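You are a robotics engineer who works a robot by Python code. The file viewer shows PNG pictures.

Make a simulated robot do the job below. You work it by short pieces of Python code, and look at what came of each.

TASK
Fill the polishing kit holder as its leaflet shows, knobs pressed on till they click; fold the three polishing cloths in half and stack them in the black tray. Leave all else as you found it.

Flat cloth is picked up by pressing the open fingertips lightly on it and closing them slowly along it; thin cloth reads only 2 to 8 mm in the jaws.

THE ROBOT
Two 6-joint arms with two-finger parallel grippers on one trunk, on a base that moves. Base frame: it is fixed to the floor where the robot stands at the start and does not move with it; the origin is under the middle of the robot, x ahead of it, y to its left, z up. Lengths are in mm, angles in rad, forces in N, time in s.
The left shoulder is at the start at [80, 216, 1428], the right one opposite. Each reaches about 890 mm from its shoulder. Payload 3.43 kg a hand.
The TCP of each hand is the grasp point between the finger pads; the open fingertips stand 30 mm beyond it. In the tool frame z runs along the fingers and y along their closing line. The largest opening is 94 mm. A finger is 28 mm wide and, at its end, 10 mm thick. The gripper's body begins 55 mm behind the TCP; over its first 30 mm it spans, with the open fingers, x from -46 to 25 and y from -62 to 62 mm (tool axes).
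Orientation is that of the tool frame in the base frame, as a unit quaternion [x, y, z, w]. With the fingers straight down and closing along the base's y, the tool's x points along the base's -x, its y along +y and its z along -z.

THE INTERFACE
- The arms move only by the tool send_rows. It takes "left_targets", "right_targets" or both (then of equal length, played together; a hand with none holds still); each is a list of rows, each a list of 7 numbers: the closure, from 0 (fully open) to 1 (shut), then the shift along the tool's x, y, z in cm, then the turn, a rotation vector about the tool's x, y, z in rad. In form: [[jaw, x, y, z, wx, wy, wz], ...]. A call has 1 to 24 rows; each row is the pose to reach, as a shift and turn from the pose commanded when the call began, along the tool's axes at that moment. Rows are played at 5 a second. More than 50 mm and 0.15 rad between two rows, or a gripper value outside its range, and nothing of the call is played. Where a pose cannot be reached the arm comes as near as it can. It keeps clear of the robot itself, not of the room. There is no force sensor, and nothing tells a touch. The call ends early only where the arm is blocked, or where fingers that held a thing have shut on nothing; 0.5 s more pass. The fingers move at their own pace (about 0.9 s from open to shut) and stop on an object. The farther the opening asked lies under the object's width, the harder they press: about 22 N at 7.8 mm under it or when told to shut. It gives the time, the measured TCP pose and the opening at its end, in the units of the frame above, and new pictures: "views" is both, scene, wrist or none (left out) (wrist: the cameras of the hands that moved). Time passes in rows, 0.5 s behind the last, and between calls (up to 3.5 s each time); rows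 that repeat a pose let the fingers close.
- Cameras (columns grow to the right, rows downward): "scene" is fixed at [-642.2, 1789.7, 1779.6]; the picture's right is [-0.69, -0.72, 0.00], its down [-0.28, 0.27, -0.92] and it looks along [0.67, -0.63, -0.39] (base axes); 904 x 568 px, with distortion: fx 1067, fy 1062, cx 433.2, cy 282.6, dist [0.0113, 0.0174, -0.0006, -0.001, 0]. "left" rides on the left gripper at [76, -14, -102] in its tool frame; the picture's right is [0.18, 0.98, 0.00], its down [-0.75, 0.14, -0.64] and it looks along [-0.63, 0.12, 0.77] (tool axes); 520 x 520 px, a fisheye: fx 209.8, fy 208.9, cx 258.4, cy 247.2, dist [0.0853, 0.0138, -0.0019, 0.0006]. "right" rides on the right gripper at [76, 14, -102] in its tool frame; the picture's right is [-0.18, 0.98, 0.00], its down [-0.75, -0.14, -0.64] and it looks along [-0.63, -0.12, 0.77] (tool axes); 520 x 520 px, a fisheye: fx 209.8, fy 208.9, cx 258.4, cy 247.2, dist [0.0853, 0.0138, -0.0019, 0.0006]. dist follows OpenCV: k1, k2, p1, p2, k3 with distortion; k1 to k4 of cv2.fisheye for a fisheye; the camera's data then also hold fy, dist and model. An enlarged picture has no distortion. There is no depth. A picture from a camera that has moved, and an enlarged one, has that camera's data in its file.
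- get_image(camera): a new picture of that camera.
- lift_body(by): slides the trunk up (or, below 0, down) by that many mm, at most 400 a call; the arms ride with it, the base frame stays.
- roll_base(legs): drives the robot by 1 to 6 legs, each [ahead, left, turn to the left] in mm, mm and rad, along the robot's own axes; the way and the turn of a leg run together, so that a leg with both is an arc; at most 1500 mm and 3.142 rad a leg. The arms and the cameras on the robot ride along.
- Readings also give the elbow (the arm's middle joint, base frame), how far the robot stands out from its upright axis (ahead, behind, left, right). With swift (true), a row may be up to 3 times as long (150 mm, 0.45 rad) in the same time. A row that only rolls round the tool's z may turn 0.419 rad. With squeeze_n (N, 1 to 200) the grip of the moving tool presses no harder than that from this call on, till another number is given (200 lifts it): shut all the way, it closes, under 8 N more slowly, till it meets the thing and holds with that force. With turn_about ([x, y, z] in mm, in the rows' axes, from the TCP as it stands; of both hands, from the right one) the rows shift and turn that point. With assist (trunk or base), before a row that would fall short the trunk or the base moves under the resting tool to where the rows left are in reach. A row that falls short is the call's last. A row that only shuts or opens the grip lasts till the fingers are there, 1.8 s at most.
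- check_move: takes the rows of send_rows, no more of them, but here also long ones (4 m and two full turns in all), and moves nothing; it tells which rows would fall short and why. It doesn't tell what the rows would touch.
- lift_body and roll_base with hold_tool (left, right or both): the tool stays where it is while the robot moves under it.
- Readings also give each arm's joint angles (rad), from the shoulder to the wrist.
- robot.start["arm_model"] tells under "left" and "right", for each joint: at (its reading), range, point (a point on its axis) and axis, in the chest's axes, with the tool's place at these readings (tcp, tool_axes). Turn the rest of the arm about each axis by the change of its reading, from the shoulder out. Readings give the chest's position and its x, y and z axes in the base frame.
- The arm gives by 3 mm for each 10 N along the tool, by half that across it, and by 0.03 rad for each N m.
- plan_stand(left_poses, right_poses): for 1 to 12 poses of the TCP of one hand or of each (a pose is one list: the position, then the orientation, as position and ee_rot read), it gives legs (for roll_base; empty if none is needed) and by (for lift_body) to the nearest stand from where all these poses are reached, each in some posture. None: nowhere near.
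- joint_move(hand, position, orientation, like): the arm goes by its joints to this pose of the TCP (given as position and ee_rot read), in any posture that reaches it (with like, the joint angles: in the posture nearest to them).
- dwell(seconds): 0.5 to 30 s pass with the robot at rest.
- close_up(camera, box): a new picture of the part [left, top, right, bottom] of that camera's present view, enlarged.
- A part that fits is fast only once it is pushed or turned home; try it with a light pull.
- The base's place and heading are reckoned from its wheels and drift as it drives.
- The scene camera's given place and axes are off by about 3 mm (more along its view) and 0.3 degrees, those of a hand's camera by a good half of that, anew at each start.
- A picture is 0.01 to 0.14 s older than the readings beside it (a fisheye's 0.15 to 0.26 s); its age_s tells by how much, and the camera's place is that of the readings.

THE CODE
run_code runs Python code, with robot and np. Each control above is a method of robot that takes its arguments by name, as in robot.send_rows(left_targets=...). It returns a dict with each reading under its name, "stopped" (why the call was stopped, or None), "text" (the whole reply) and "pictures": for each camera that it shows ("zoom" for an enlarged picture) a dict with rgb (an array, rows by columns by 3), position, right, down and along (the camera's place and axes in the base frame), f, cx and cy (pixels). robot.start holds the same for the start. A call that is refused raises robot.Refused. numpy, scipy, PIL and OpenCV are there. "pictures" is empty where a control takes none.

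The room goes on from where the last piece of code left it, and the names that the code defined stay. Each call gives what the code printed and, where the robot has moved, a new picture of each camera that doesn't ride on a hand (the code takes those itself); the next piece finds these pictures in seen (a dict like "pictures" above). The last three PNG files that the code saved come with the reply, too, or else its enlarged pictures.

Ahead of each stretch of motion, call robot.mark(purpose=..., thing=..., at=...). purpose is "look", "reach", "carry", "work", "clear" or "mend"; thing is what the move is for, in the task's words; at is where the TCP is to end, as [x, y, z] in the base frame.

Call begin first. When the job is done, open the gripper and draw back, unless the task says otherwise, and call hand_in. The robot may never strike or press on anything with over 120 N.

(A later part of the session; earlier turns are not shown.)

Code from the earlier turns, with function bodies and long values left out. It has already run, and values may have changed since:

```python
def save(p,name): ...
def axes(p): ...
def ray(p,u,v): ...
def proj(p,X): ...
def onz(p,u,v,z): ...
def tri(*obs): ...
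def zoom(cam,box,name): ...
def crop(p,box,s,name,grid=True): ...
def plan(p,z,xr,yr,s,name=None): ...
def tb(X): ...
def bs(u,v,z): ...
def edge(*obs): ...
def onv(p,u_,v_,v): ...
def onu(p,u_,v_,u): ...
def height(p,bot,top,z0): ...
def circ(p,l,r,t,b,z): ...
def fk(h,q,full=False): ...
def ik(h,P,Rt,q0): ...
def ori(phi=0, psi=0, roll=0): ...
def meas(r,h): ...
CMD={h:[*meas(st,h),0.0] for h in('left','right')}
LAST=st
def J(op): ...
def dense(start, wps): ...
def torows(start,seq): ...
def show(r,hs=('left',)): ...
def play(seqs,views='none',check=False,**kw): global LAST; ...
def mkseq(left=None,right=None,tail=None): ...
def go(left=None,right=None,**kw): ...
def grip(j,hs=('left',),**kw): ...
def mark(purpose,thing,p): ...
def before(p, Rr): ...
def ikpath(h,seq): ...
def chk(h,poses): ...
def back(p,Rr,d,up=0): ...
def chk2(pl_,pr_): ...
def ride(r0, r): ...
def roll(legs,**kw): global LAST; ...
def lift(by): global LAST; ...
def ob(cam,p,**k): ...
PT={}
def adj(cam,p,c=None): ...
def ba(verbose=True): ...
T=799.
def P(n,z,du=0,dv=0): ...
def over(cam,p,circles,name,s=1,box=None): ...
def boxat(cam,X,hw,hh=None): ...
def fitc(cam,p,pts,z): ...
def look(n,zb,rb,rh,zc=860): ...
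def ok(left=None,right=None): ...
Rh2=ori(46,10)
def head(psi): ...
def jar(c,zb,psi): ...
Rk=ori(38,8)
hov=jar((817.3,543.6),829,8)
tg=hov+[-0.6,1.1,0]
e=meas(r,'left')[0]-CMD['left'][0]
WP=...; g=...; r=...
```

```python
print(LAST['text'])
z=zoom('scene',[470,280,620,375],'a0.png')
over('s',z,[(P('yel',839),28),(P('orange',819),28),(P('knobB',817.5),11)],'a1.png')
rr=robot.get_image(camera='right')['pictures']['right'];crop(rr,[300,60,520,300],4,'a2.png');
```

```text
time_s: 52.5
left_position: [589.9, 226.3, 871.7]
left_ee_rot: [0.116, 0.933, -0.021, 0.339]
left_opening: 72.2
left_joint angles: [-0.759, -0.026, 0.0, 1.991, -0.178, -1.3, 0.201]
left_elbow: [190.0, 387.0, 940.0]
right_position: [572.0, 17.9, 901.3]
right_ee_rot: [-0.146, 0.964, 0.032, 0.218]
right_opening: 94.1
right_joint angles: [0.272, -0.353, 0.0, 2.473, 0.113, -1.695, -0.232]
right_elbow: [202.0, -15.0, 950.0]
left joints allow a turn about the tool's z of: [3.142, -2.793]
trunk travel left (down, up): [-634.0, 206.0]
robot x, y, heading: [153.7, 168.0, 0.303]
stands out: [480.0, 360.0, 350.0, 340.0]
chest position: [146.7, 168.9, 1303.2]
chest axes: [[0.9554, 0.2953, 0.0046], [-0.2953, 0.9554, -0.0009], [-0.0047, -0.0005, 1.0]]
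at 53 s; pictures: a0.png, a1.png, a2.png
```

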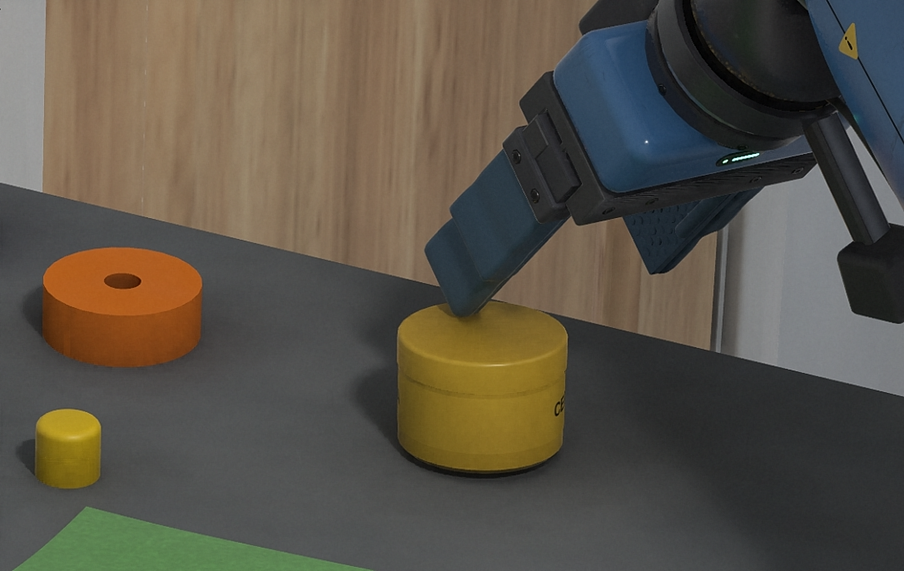

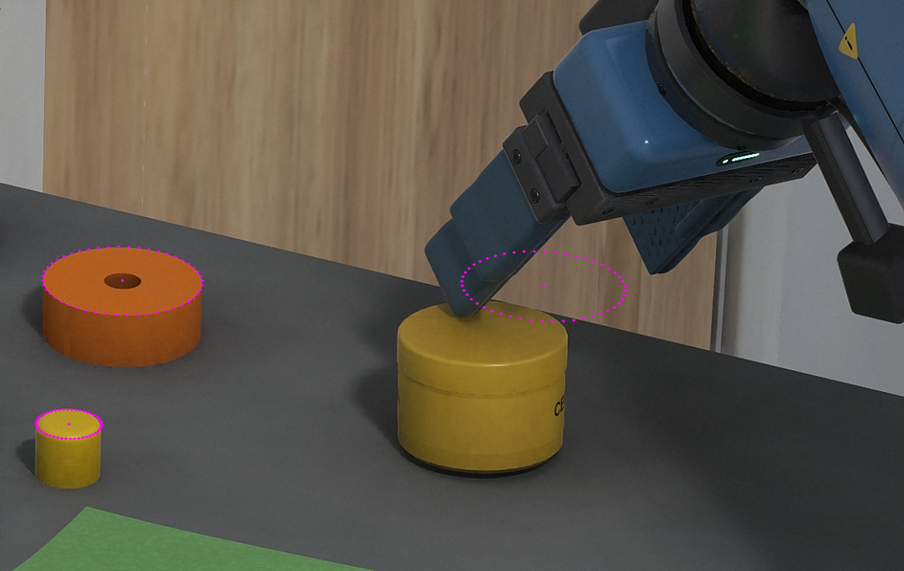

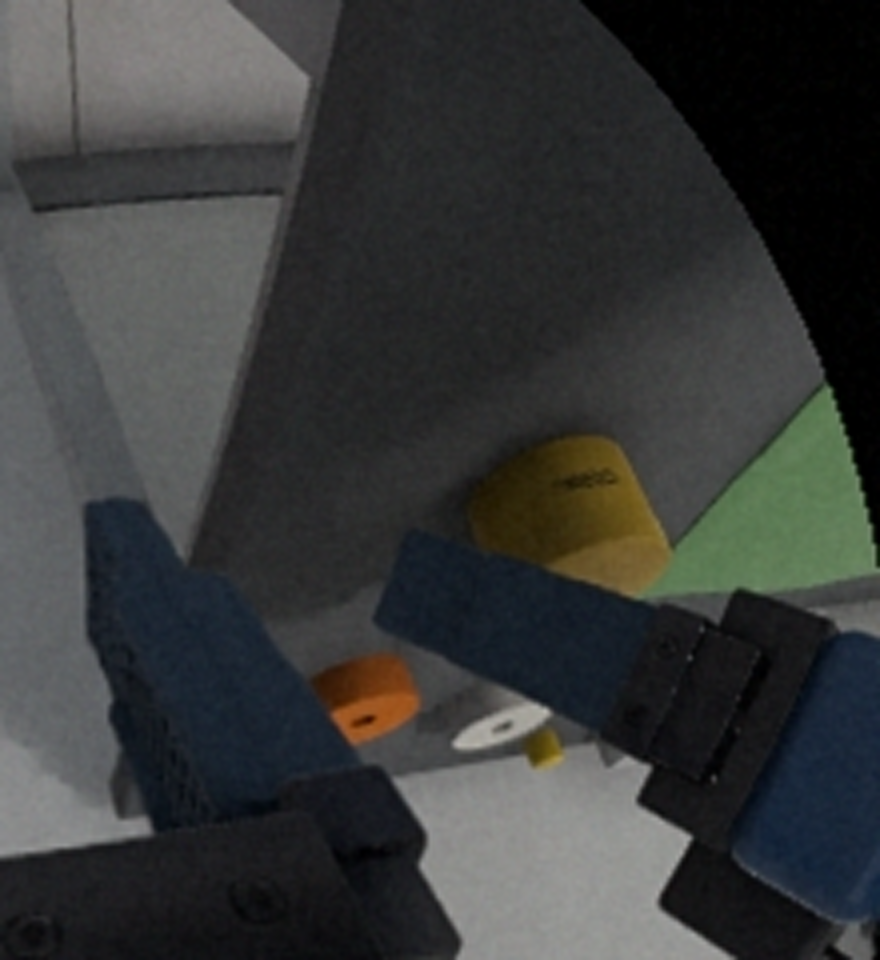

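```python
c=tb(onz(adj('s',z),483,334,840));print(c)
PT['yel2']=c
g=jar(c,T,-30);c0=CMD['left'][0].copy()
mark('mend','yellow jar',g+[0,0,38])
r=go(left=[dict(p=c0+[0,0,42],v=80,r=6),dict(p=g+[0,0,40],v=120)])
print(r['chest position'],r['robot x, y, heading'])
z=zoom('scene',[470,280,620,375],'a0.png')
over('s',z,[(P('yel2',839),28)],'a0.png')
l=zoom('left',boxat('left',P('yel2',825),65),'a1.png')
over('l',l,[(P('yel2',799),27.5),(P('yel2',839),28)],'a1.png',2)
```

```text
[646.71  93.07 840.  ]
left at [634.92  99.17 891.  ] err [-0.96 -0.15  0.  ] rot err mrad [-1.1  1.1 -2.5] open 72.0 q [-0.61 -0.07  2.13 -0.04 -1.39  0.07] t 54.2 stopped: None
[152.7, 169.4, 1302.6] [154.1, 168.0, 0.303]
at 54 s; pictures: scene, a0.png, a1.png
```

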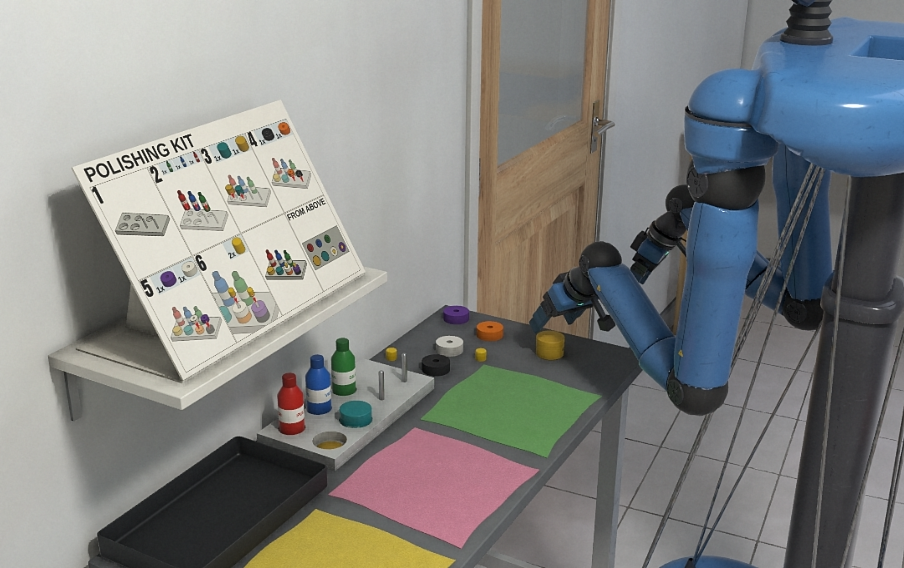

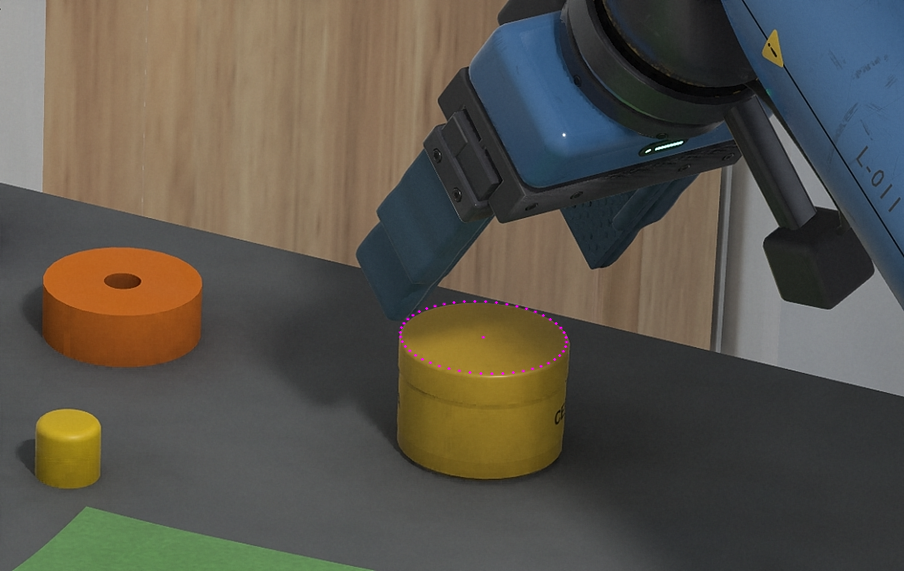

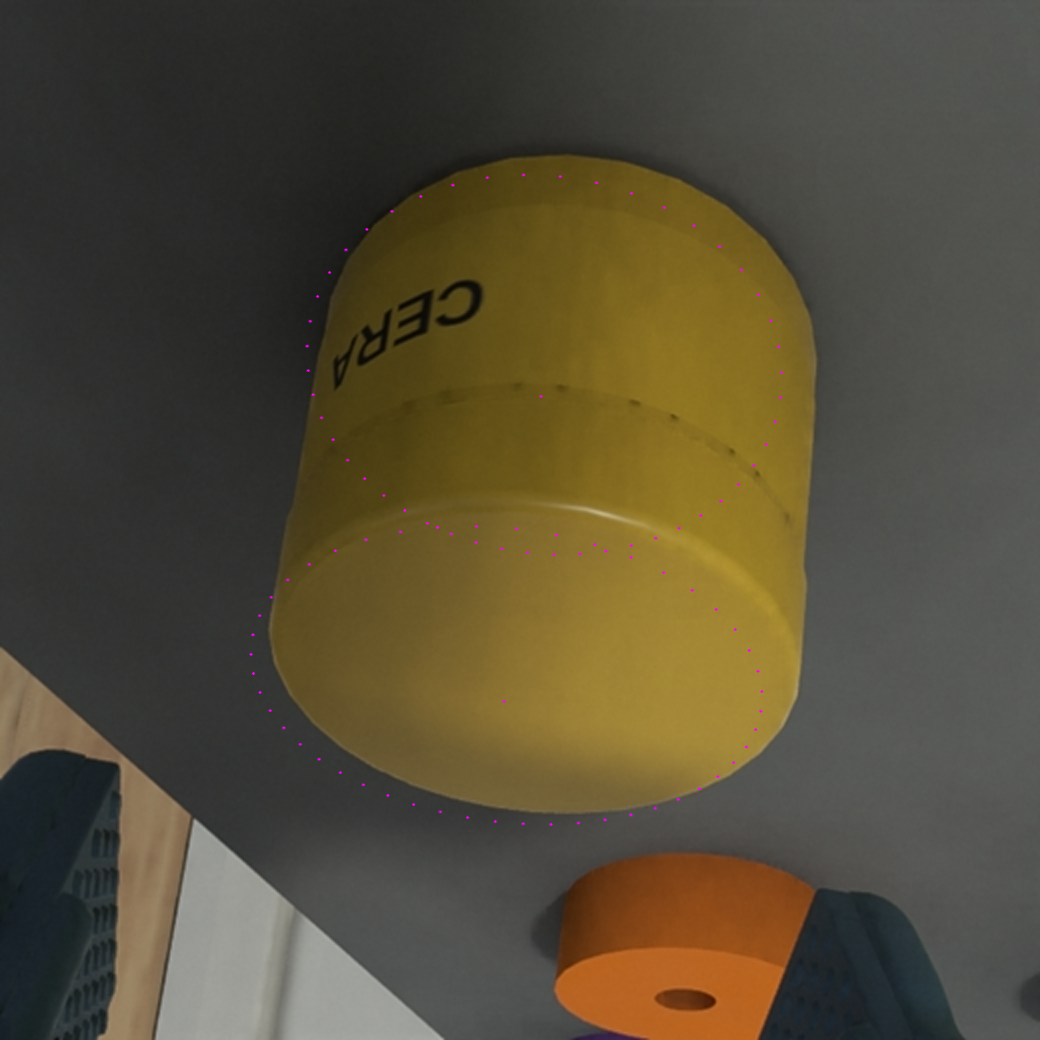

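```python
def h2(pts,s=2): return [((x+.5)/s-.5,(y+.5)/s-.5) for x,y in pts]
cy=fitc('l',l,h2([(270,632),(300,700),(400,780),(560,813),(700,788),(796,690),(770,605),(680,535),(540,498),(400,510),(300,570)]),838.3);print(cy)
X,res=tri((adj('l',l),*cy[2]),(adj('s',z),484.5,340));print(tb(X),res)
PT['yel2']=(tb(X)+cy[0])/2
g=jar(PT['yel2'],T,-30)
mark('reach','yellow jar',g)
r=go(left=[dict(p=g+[0,0,28],v=70,r=6),dict(p=g,v=70)])
e=meas(r,'left')[0]-CMD['left'][0]
Rk=ori(38,12)
hov=jar((816.8,624.2),829,12)
WP=[dict(p=g+[0,0,50],j=1,v=130,r=35),dict(p=(715,595,900),R=Rk,v=230,r=60),dict(p=hov+[0,0,8],v=150,r=10),dict(p=hov,v=70)]
if np.abs(e).max()<2 and ok(WP):
    r=grip(1)
    if 53<r['left_opening']<59:
        mark('carry','yellow jar',hov-[0,0,25])
        r=go(left=WP)
        z,l=look('hyel',830,27.5,29.7,840)
```

```text
(array([645.17,  96.82, 838.3 ]), np.float64(28.28259591313873), array([265.58, 341.54]))
[644.1   97.26 839.63] [0.5, 0.5]
left at [633.53 102.6  851.3 ] err [-0.28 -0.69  0.3 ] rot err mrad [-1.1  1.1 -2.5] open 72.0 q [-0.61 -0.12  2.04 -0.04 -1.26  0.07] t 55.4 stopped: None
left at [633.31 103.29 851.  ] err [-0.5 -0.   0. ] rot err mrad [-1.7  1.4 -0.7] open 55.9 q [-0.61 -0.12  2.04 -0.04 -1.26  0.07] t 56.7 stopped: None
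left at [804.49 621.58 880.6 ] err [-0.08 -0.02 -0.4 ] rot err mrad [-0.3  1.4 -1.9] open 55.9 q [ 0.55  0.39  1.49  0.23 -1.26 -0.35] t 60.6 stopped: None
at 61 s; pictures: scene, a0.png, a1.png
```

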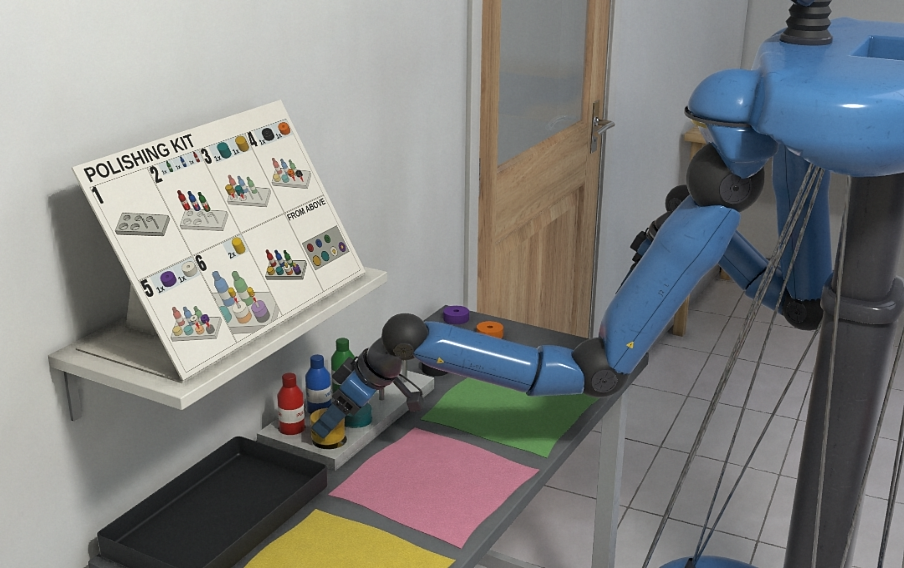

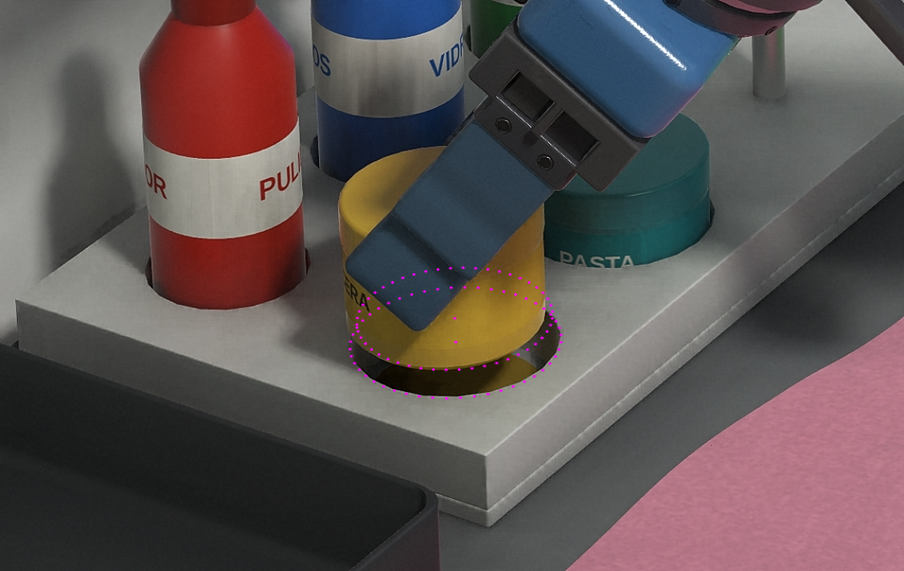

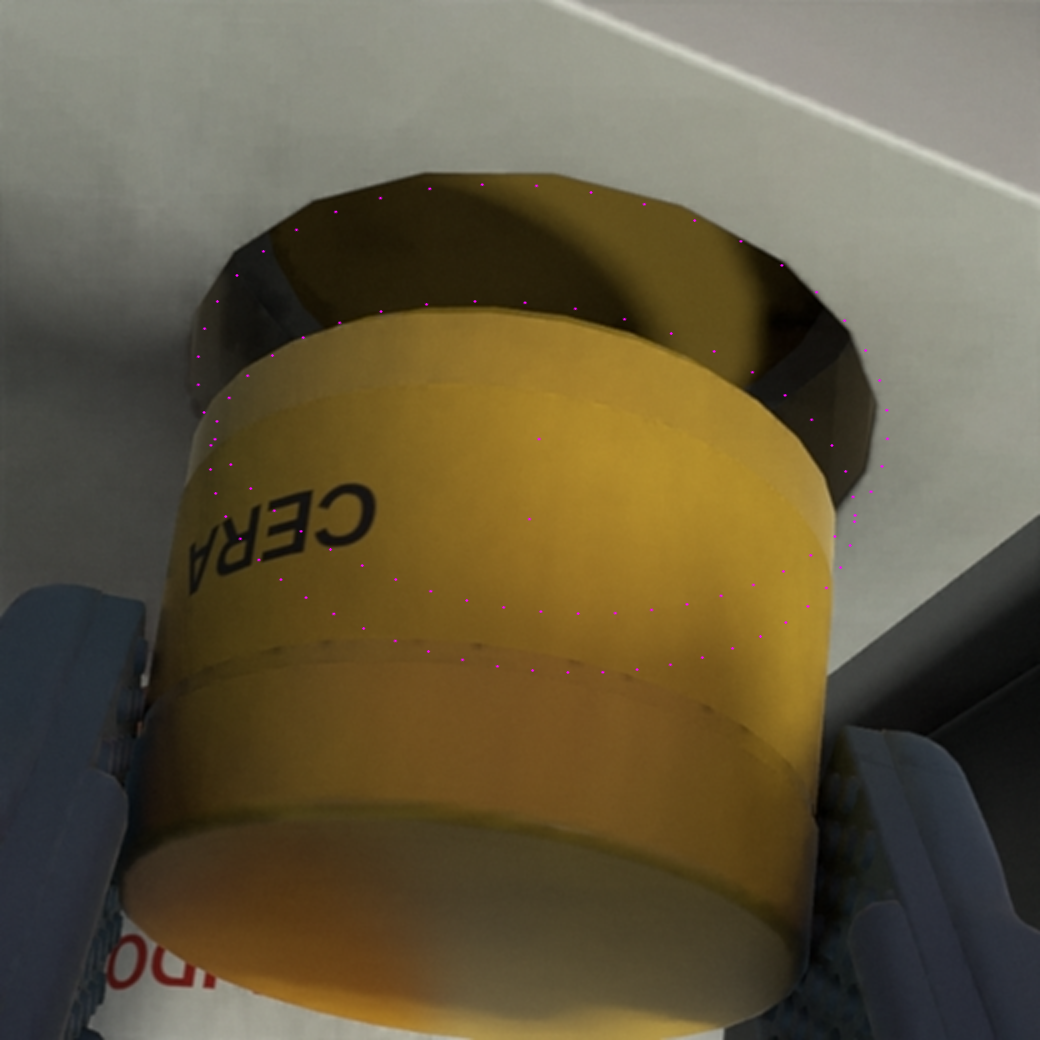

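```python
tg=hov+[-2.9,0.1,0]
r=go(left=[dict(p=tg-[0,0,2],v=25,r=2),dict(p=tg-[0,0,24.3],v=40)])
e=meas(r,'left')[0]-CMD['left'][0]
z=zoom('scene',boxat('scene',P('hyel',840),75,47),'a0.png')
def pad(c,zb,psi): return np.array([c[0],c[1],zb+35])-8.2*head(psi)
def pre(n,zt,rad,hw=55):
    z=zoom('scene',boxat('scene',P(n,zt+10),75,47),'a1.png')
    over('s',z,[(P(n,zt),rad)],'a1.png')
    l=zoom('left',boxat('left',P(n,zt-5),hw),'a2.png')
    over('l',l,[(P(n,zt),rad),(P(n,zt),6.6)],'a2.png',2)
    return z,l
if np.abs(e).max()<1.8:
    c0=CMD['left'][0].copy();Rp=ori(22,-6);g=pad(PT['black'],T,-6)
    WP=[dict(p=back(c0,Rk,45,15),j=J(68),v=120,r=25),dict(p=(725,520,915),R=ori(34,5),v=220,r=60),dict(p=(760,330,925),R=Rp,j=J(70),v=220,r=60),dict(p=g+[0,0,35],v=140)]
    if ok(WP):
        mark('clear','yellow jar',back(c0,Rk,45,15))
        grip(J(66))
        mark('reach','black pad',g)
        r=go(left=WP)
        z,l=pre('black',819,28)
```

```text
left at [801.94 621.39 857.  ] err [ 0.26 -0.31  0.3 ] rot err mrad [-0.4 -0.5 -2.1] open 55.9 q [ 0.55  0.37  1.45  0.23 -1.19 -0.37] t 61.6 stopped: None
left at [802.06 621.46 856.6 ] err [ 0.39 -0.24 -0.1 ] rot err mrad [-1.  -0.4 -0.3] open 65.7 q [ 0.55  0.37  1.44  0.24 -1.19 -0.37] t 62.4 stopped: None
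left at [803.58 269.43 868.9 ] err [-0.38 -0.75 -0.1 ] rot err mrad [1.8 1.9 2.5] open 68.9 q [-0.14  0.33  1.63 -0.01 -1.58  0.02] t 65.5 stopped: None
at 65 s; pictures: scene, a0.png, a1.png, a2.png
```

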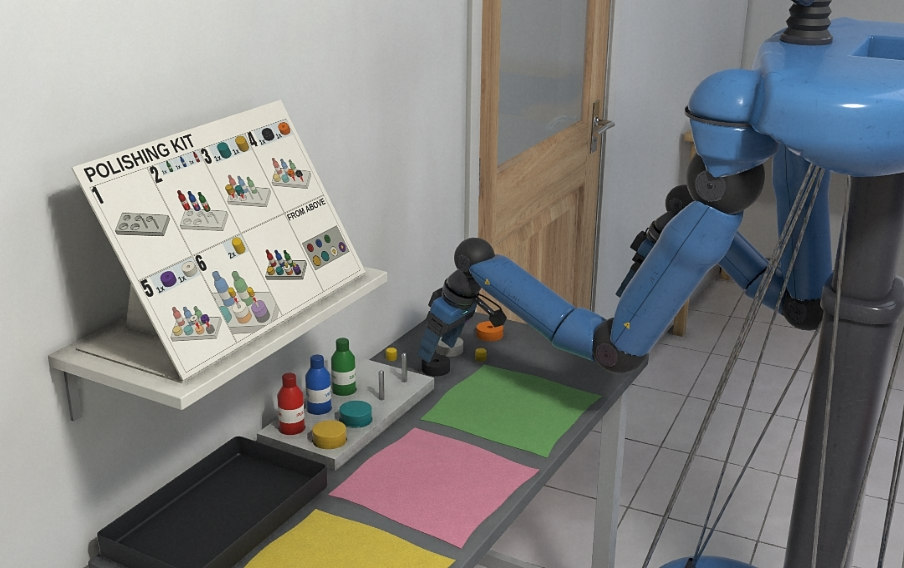

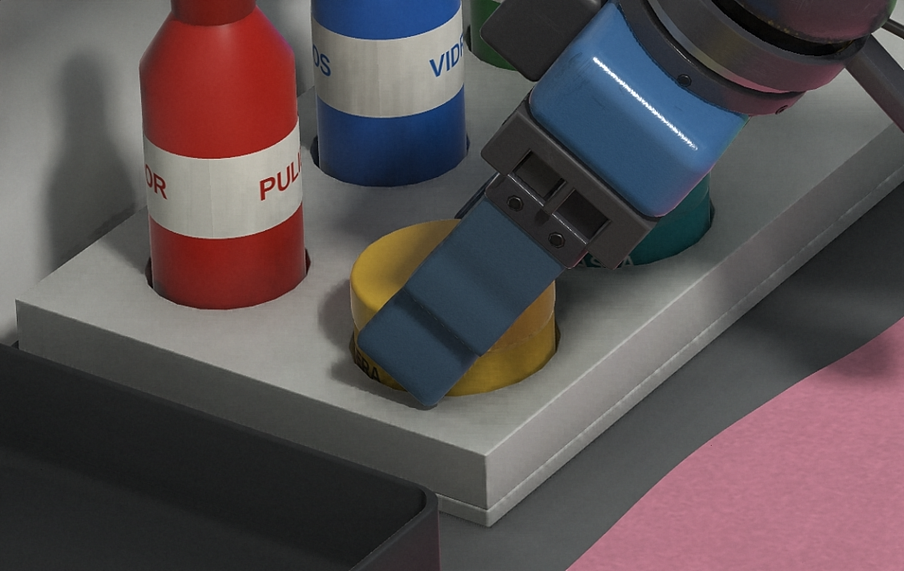

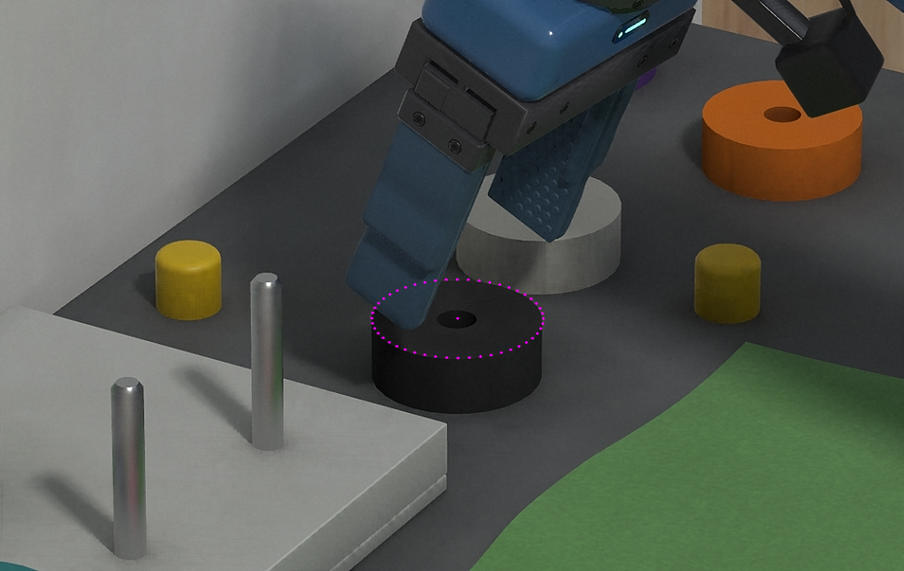

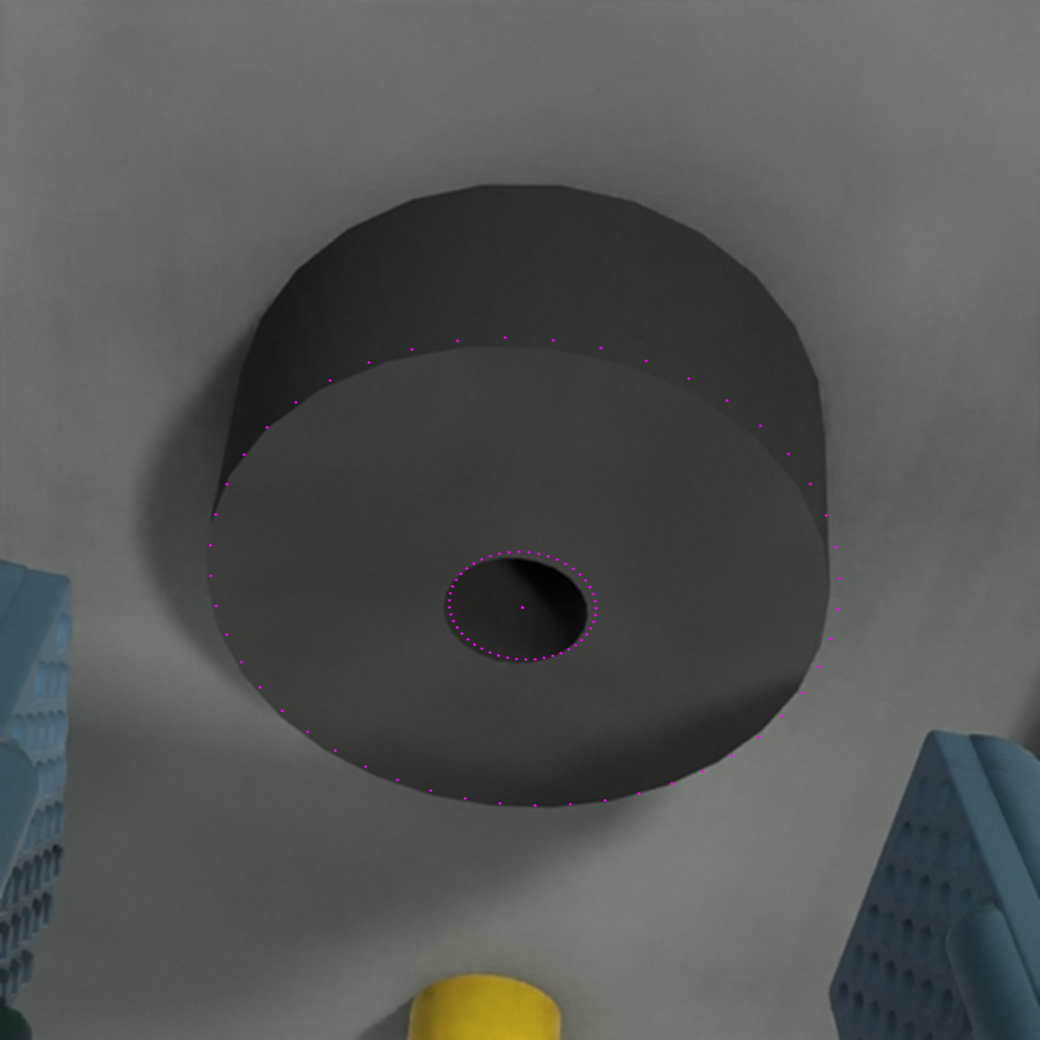

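```python
Rq=ori(22,0)
def pick(name,g,lo,hi,**kw):
    mark('reach',name,g)
    r=go(left=[dict(p=g,v=70)])
    e=meas(r,'left')[0]-CMD['left'][0]
    if np.abs(e).max()>2.2: return False
    r=grip(1,**kw)
    return lo<r['left_opening']<hi
def lookpin(n,zb,h,rad):
    z=zoom('scene',boxat('scene',P(n,875),75,47),'a0.png')
    cs=[(P(n,zb),rad),(P(n,zb+h),rad),(P(n,860),5),(P(n,822.3),5)]
    over('s',z,cs,'a0.png')
    l=zoom('left',boxat('left',P(n,878),75),'a1.png')
    over('l',l,cs+[(P(n,zb+h),6.5)],'a1.png',2)
    return z,l
if pick('black pad',g,52,59):
    hov=pad((817.8,378.3),885,0)
    mark('carry','black pad',pad((817.8,378.3),822.5,0))
    r=go(left=[dict(p=g+[0,15,95],v=150,r=35),dict(p=hov+[0,0,7],R=Rq,v=130,r=8),dict(p=hov,v=50)])
    z,l=lookpin('pin2',885,20,28)
```

```text
left at [803.97 270.05 833.9 ] err [ 0.   -0.14 -0.1 ] rot err mrad [-0.2  2.2  2.1] open 68.9 q [-0.14  0.31  1.55 -0.01 -1.48  0.02] t 66.5 stopped: None
left at [803.32 269.61 834.  ] err [-0.64 -0.57  0.  ] rot err mrad [-0.2  2.2  2.1] open 38.9 q [-0.14  0.31  1.55 -0.01 -1.48  0.03] t 68.2 stopped: None
at 68 s; pictures: scene
```

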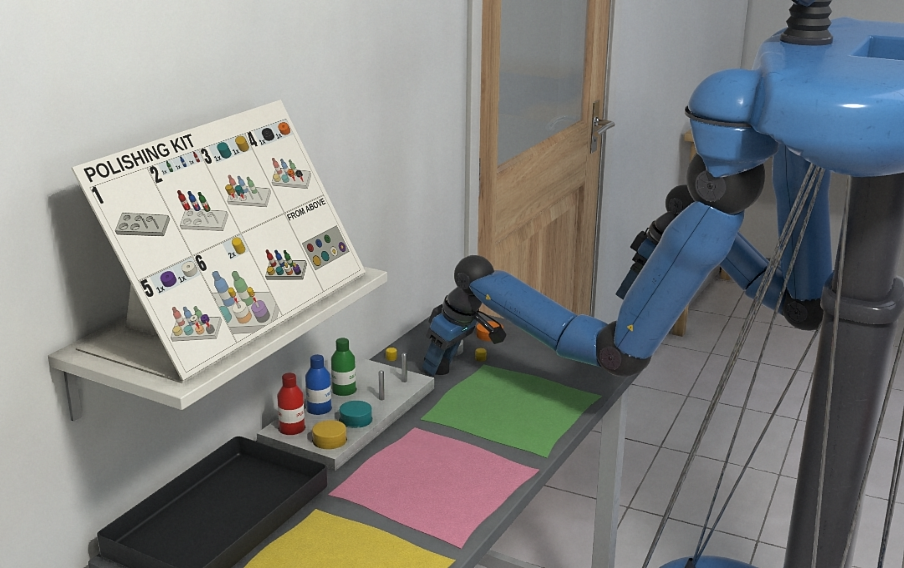

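```python
z,l=pre('black',819,28,70)
```

```text
at 68 s; pictures: a1.png, a2.png
```

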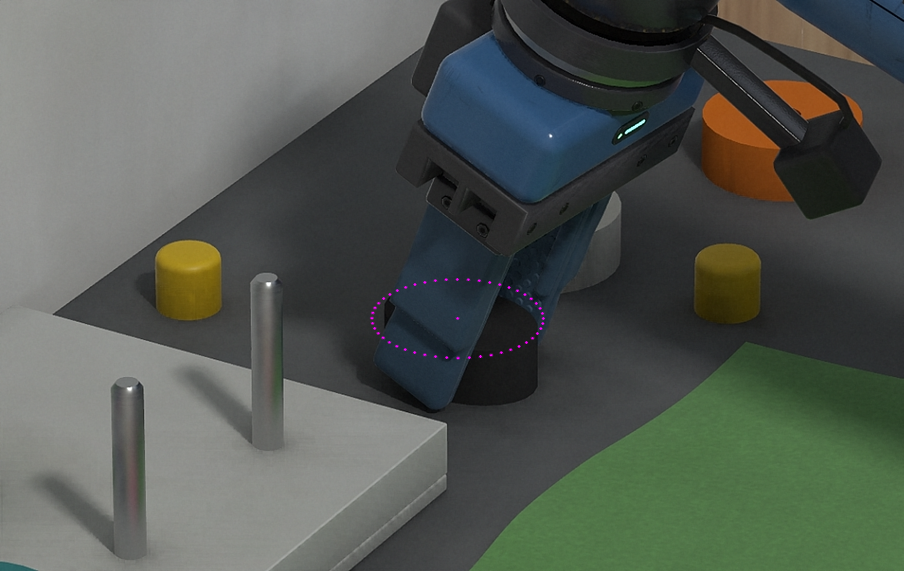

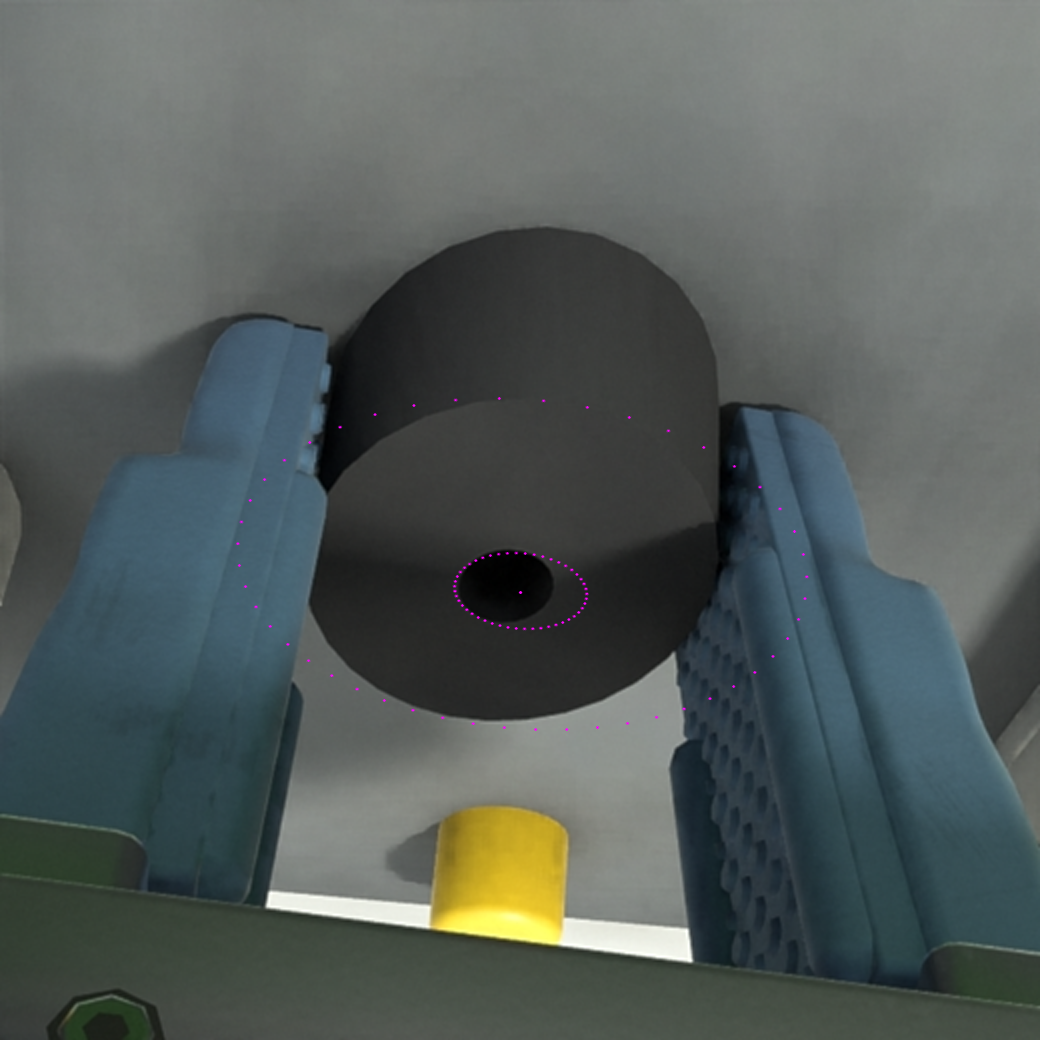

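```python
r=grip(J(51))
z,l=pre('black',819,28,70)
```

```text
left at [803.42 269.58 833.5 ] err [-0.55 -0.6  -0.5 ] rot err mrad [-0.2  2.2  2.1] open 51.4 q [-0.14  0.31  1.55 -0.01 -1.48  0.03] t 69.0 stopped: None
at 69 s; pictures: scene, a1.png, a2.png
```

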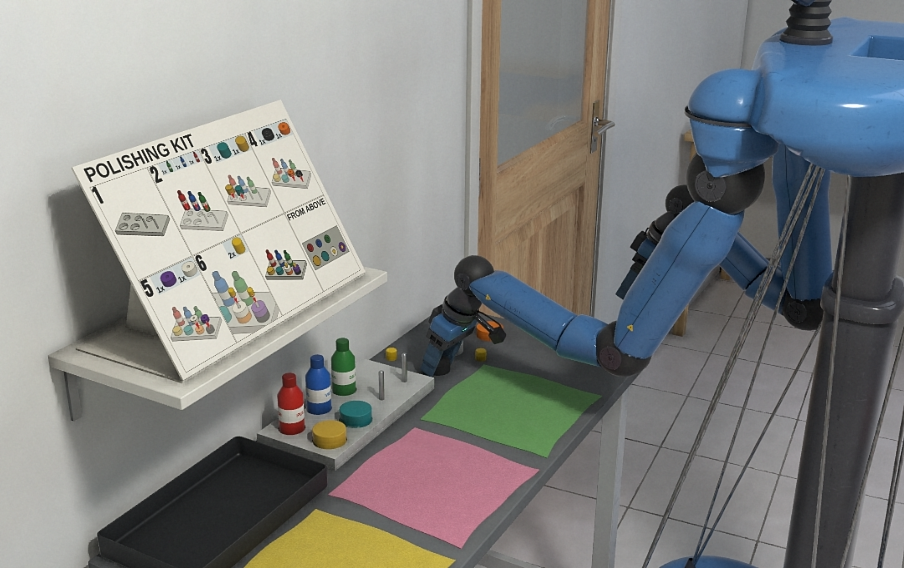

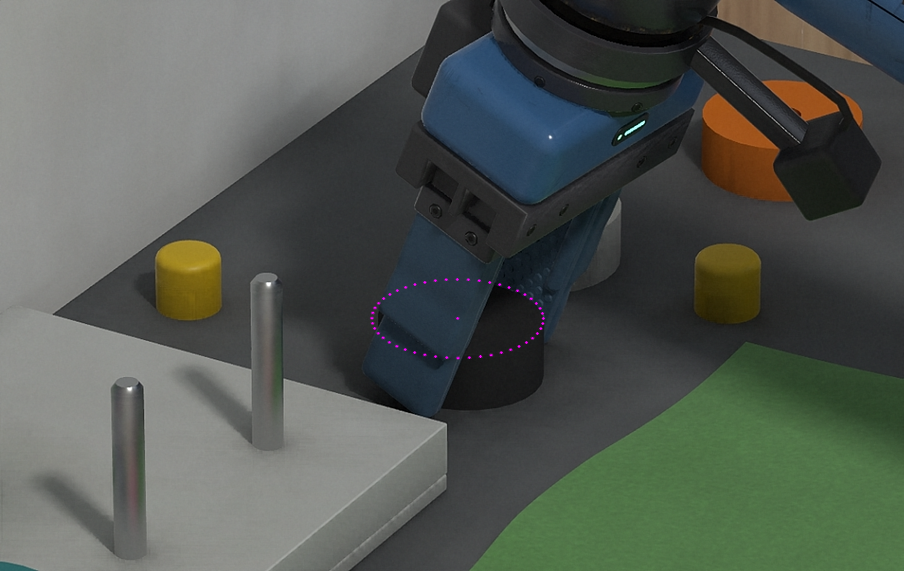

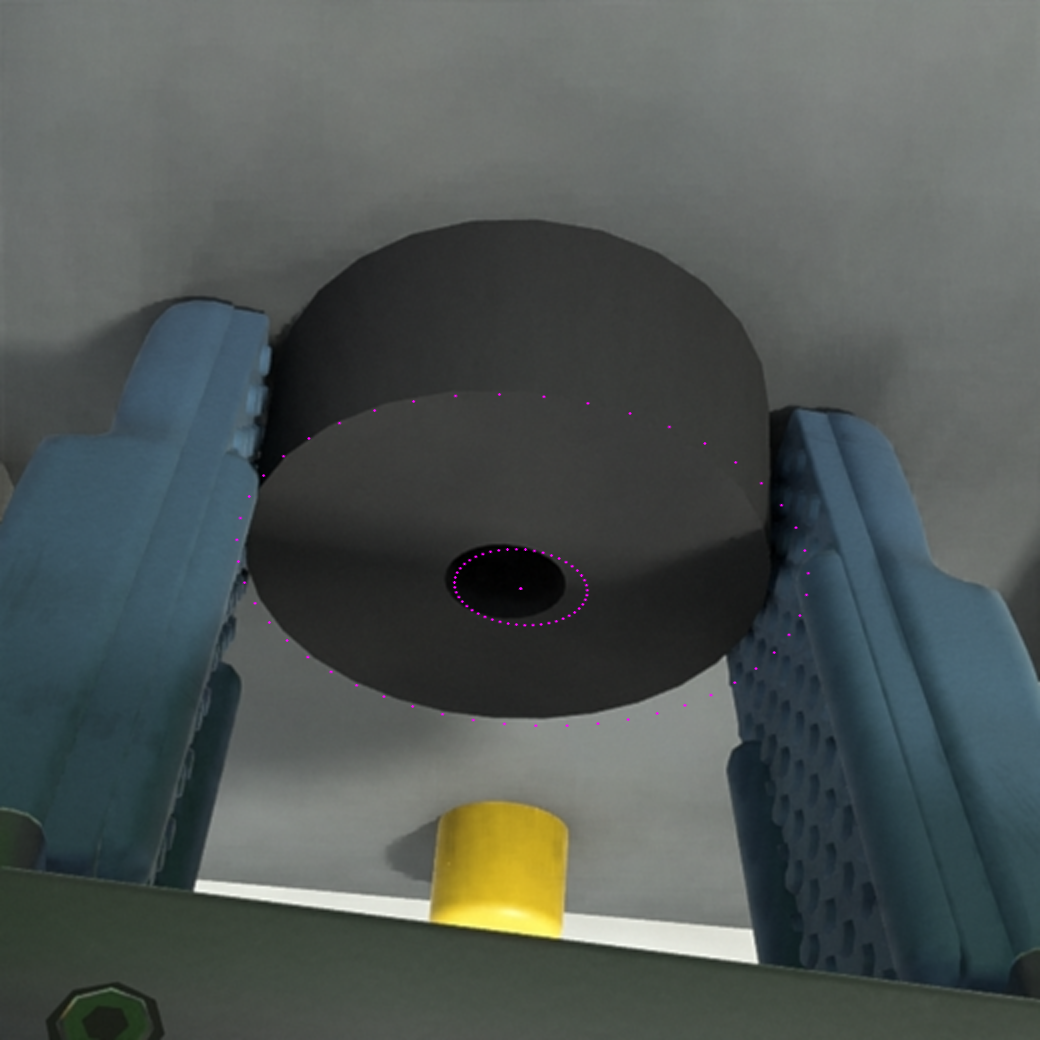

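```python
hov=pad((818.3,378.8),885,0)
mark('carry','black pad',pad((818.3,378.8),822.5,0))
r=go(left=[dict(p=g+[0,15,95],v=150,r=35),dict(p=hov+[0,0,7],R=Rq,v=130,r=8),dict(p=hov,v=50)])
z,l=lookpin('pin2',885,20,28)
```

```text
left at [809.73 379.   919.9 ] err [-0.37  0.2  -0.1 ] rot err mrad [ 0.3 -0.2 -1.9] open 51.7 q [ 0.07  0.39  1.71  0.04 -1.72 -0.08] t 71.0 stopped: None
at 71 s; pictures: scene, a0.png, a1.png
```

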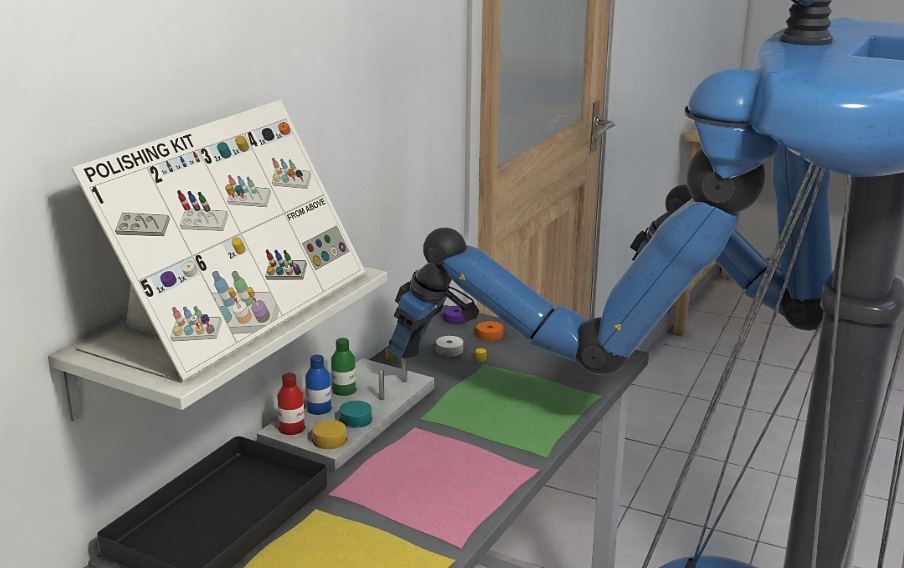

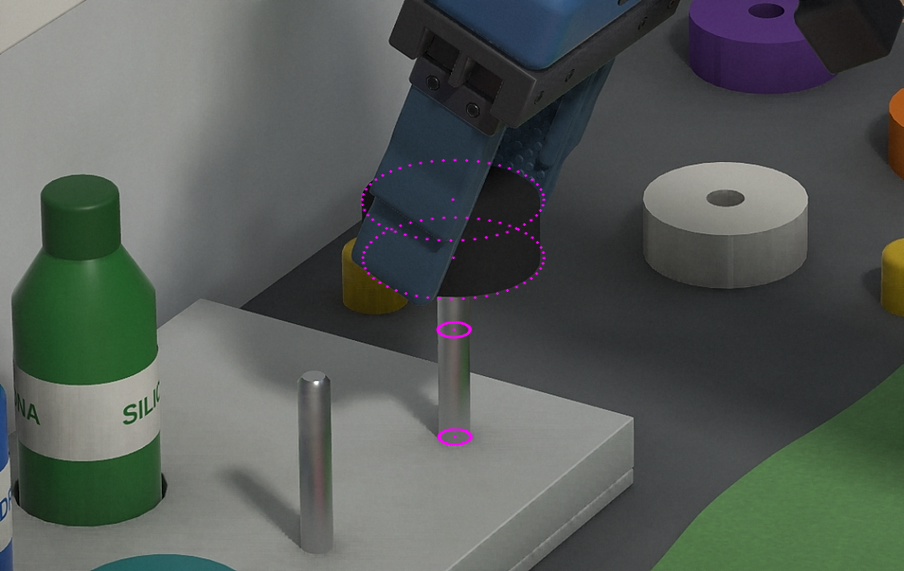

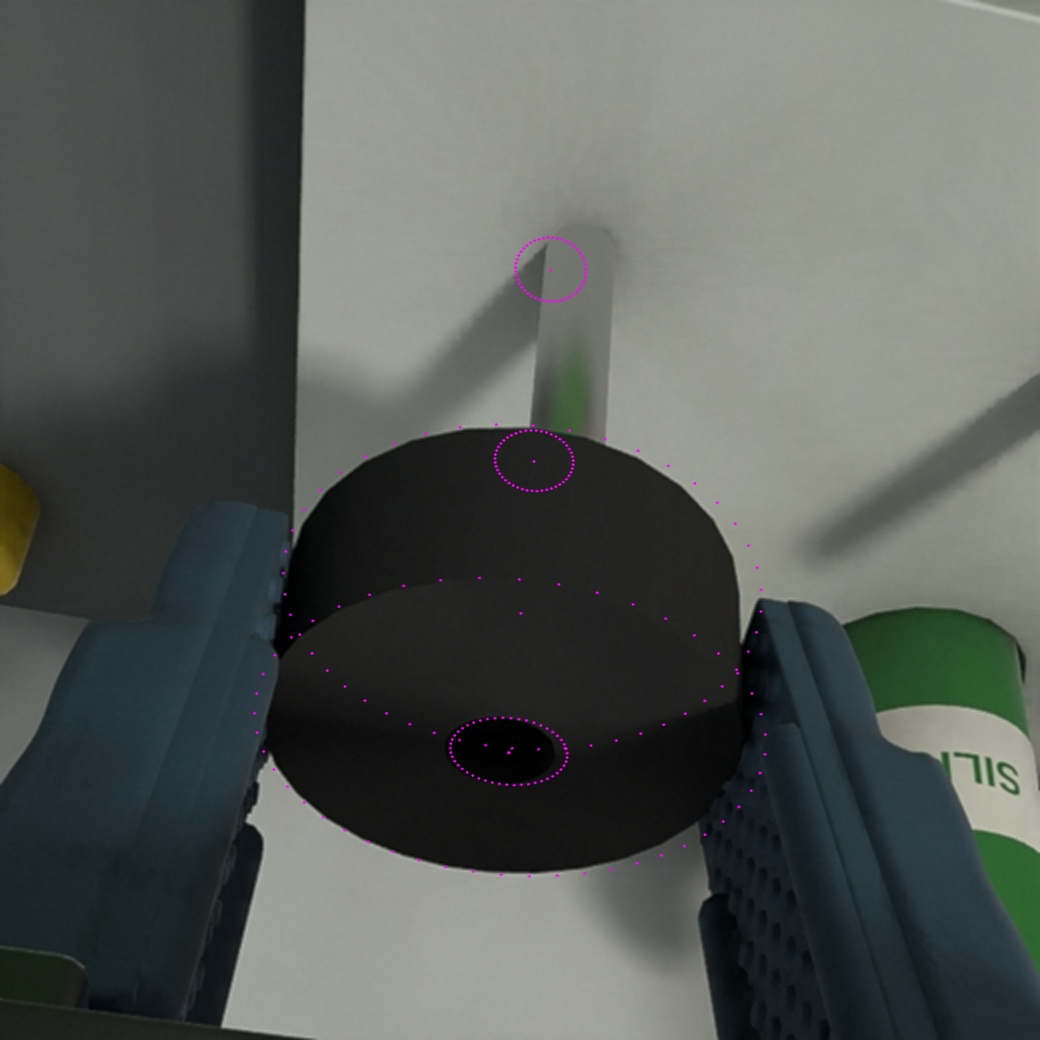

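```python
print(l['age_s'],l['position'])
z,l=lookpin('pin2',885,20,28)
print(l['age_s'],l['position'])
r=robot.get_image(camera='left');print(r['text'])
over('l',r['pictures']['left'],[(P('pin1',880),3.5),(P('pin1',822.3),5),(P('pin2',822.3),5),(P('hteal',844),28),(PT['hFR'],1),(P('knobA',817.5),11),(P('white',819),28)],'a2.png',2)
```

```text
0.234 [570.8 547.  986.1]
0.234 [570.8 547.  986.1]
taken
at 71 s; pictures: a0.png, a1.png, a2.png
```

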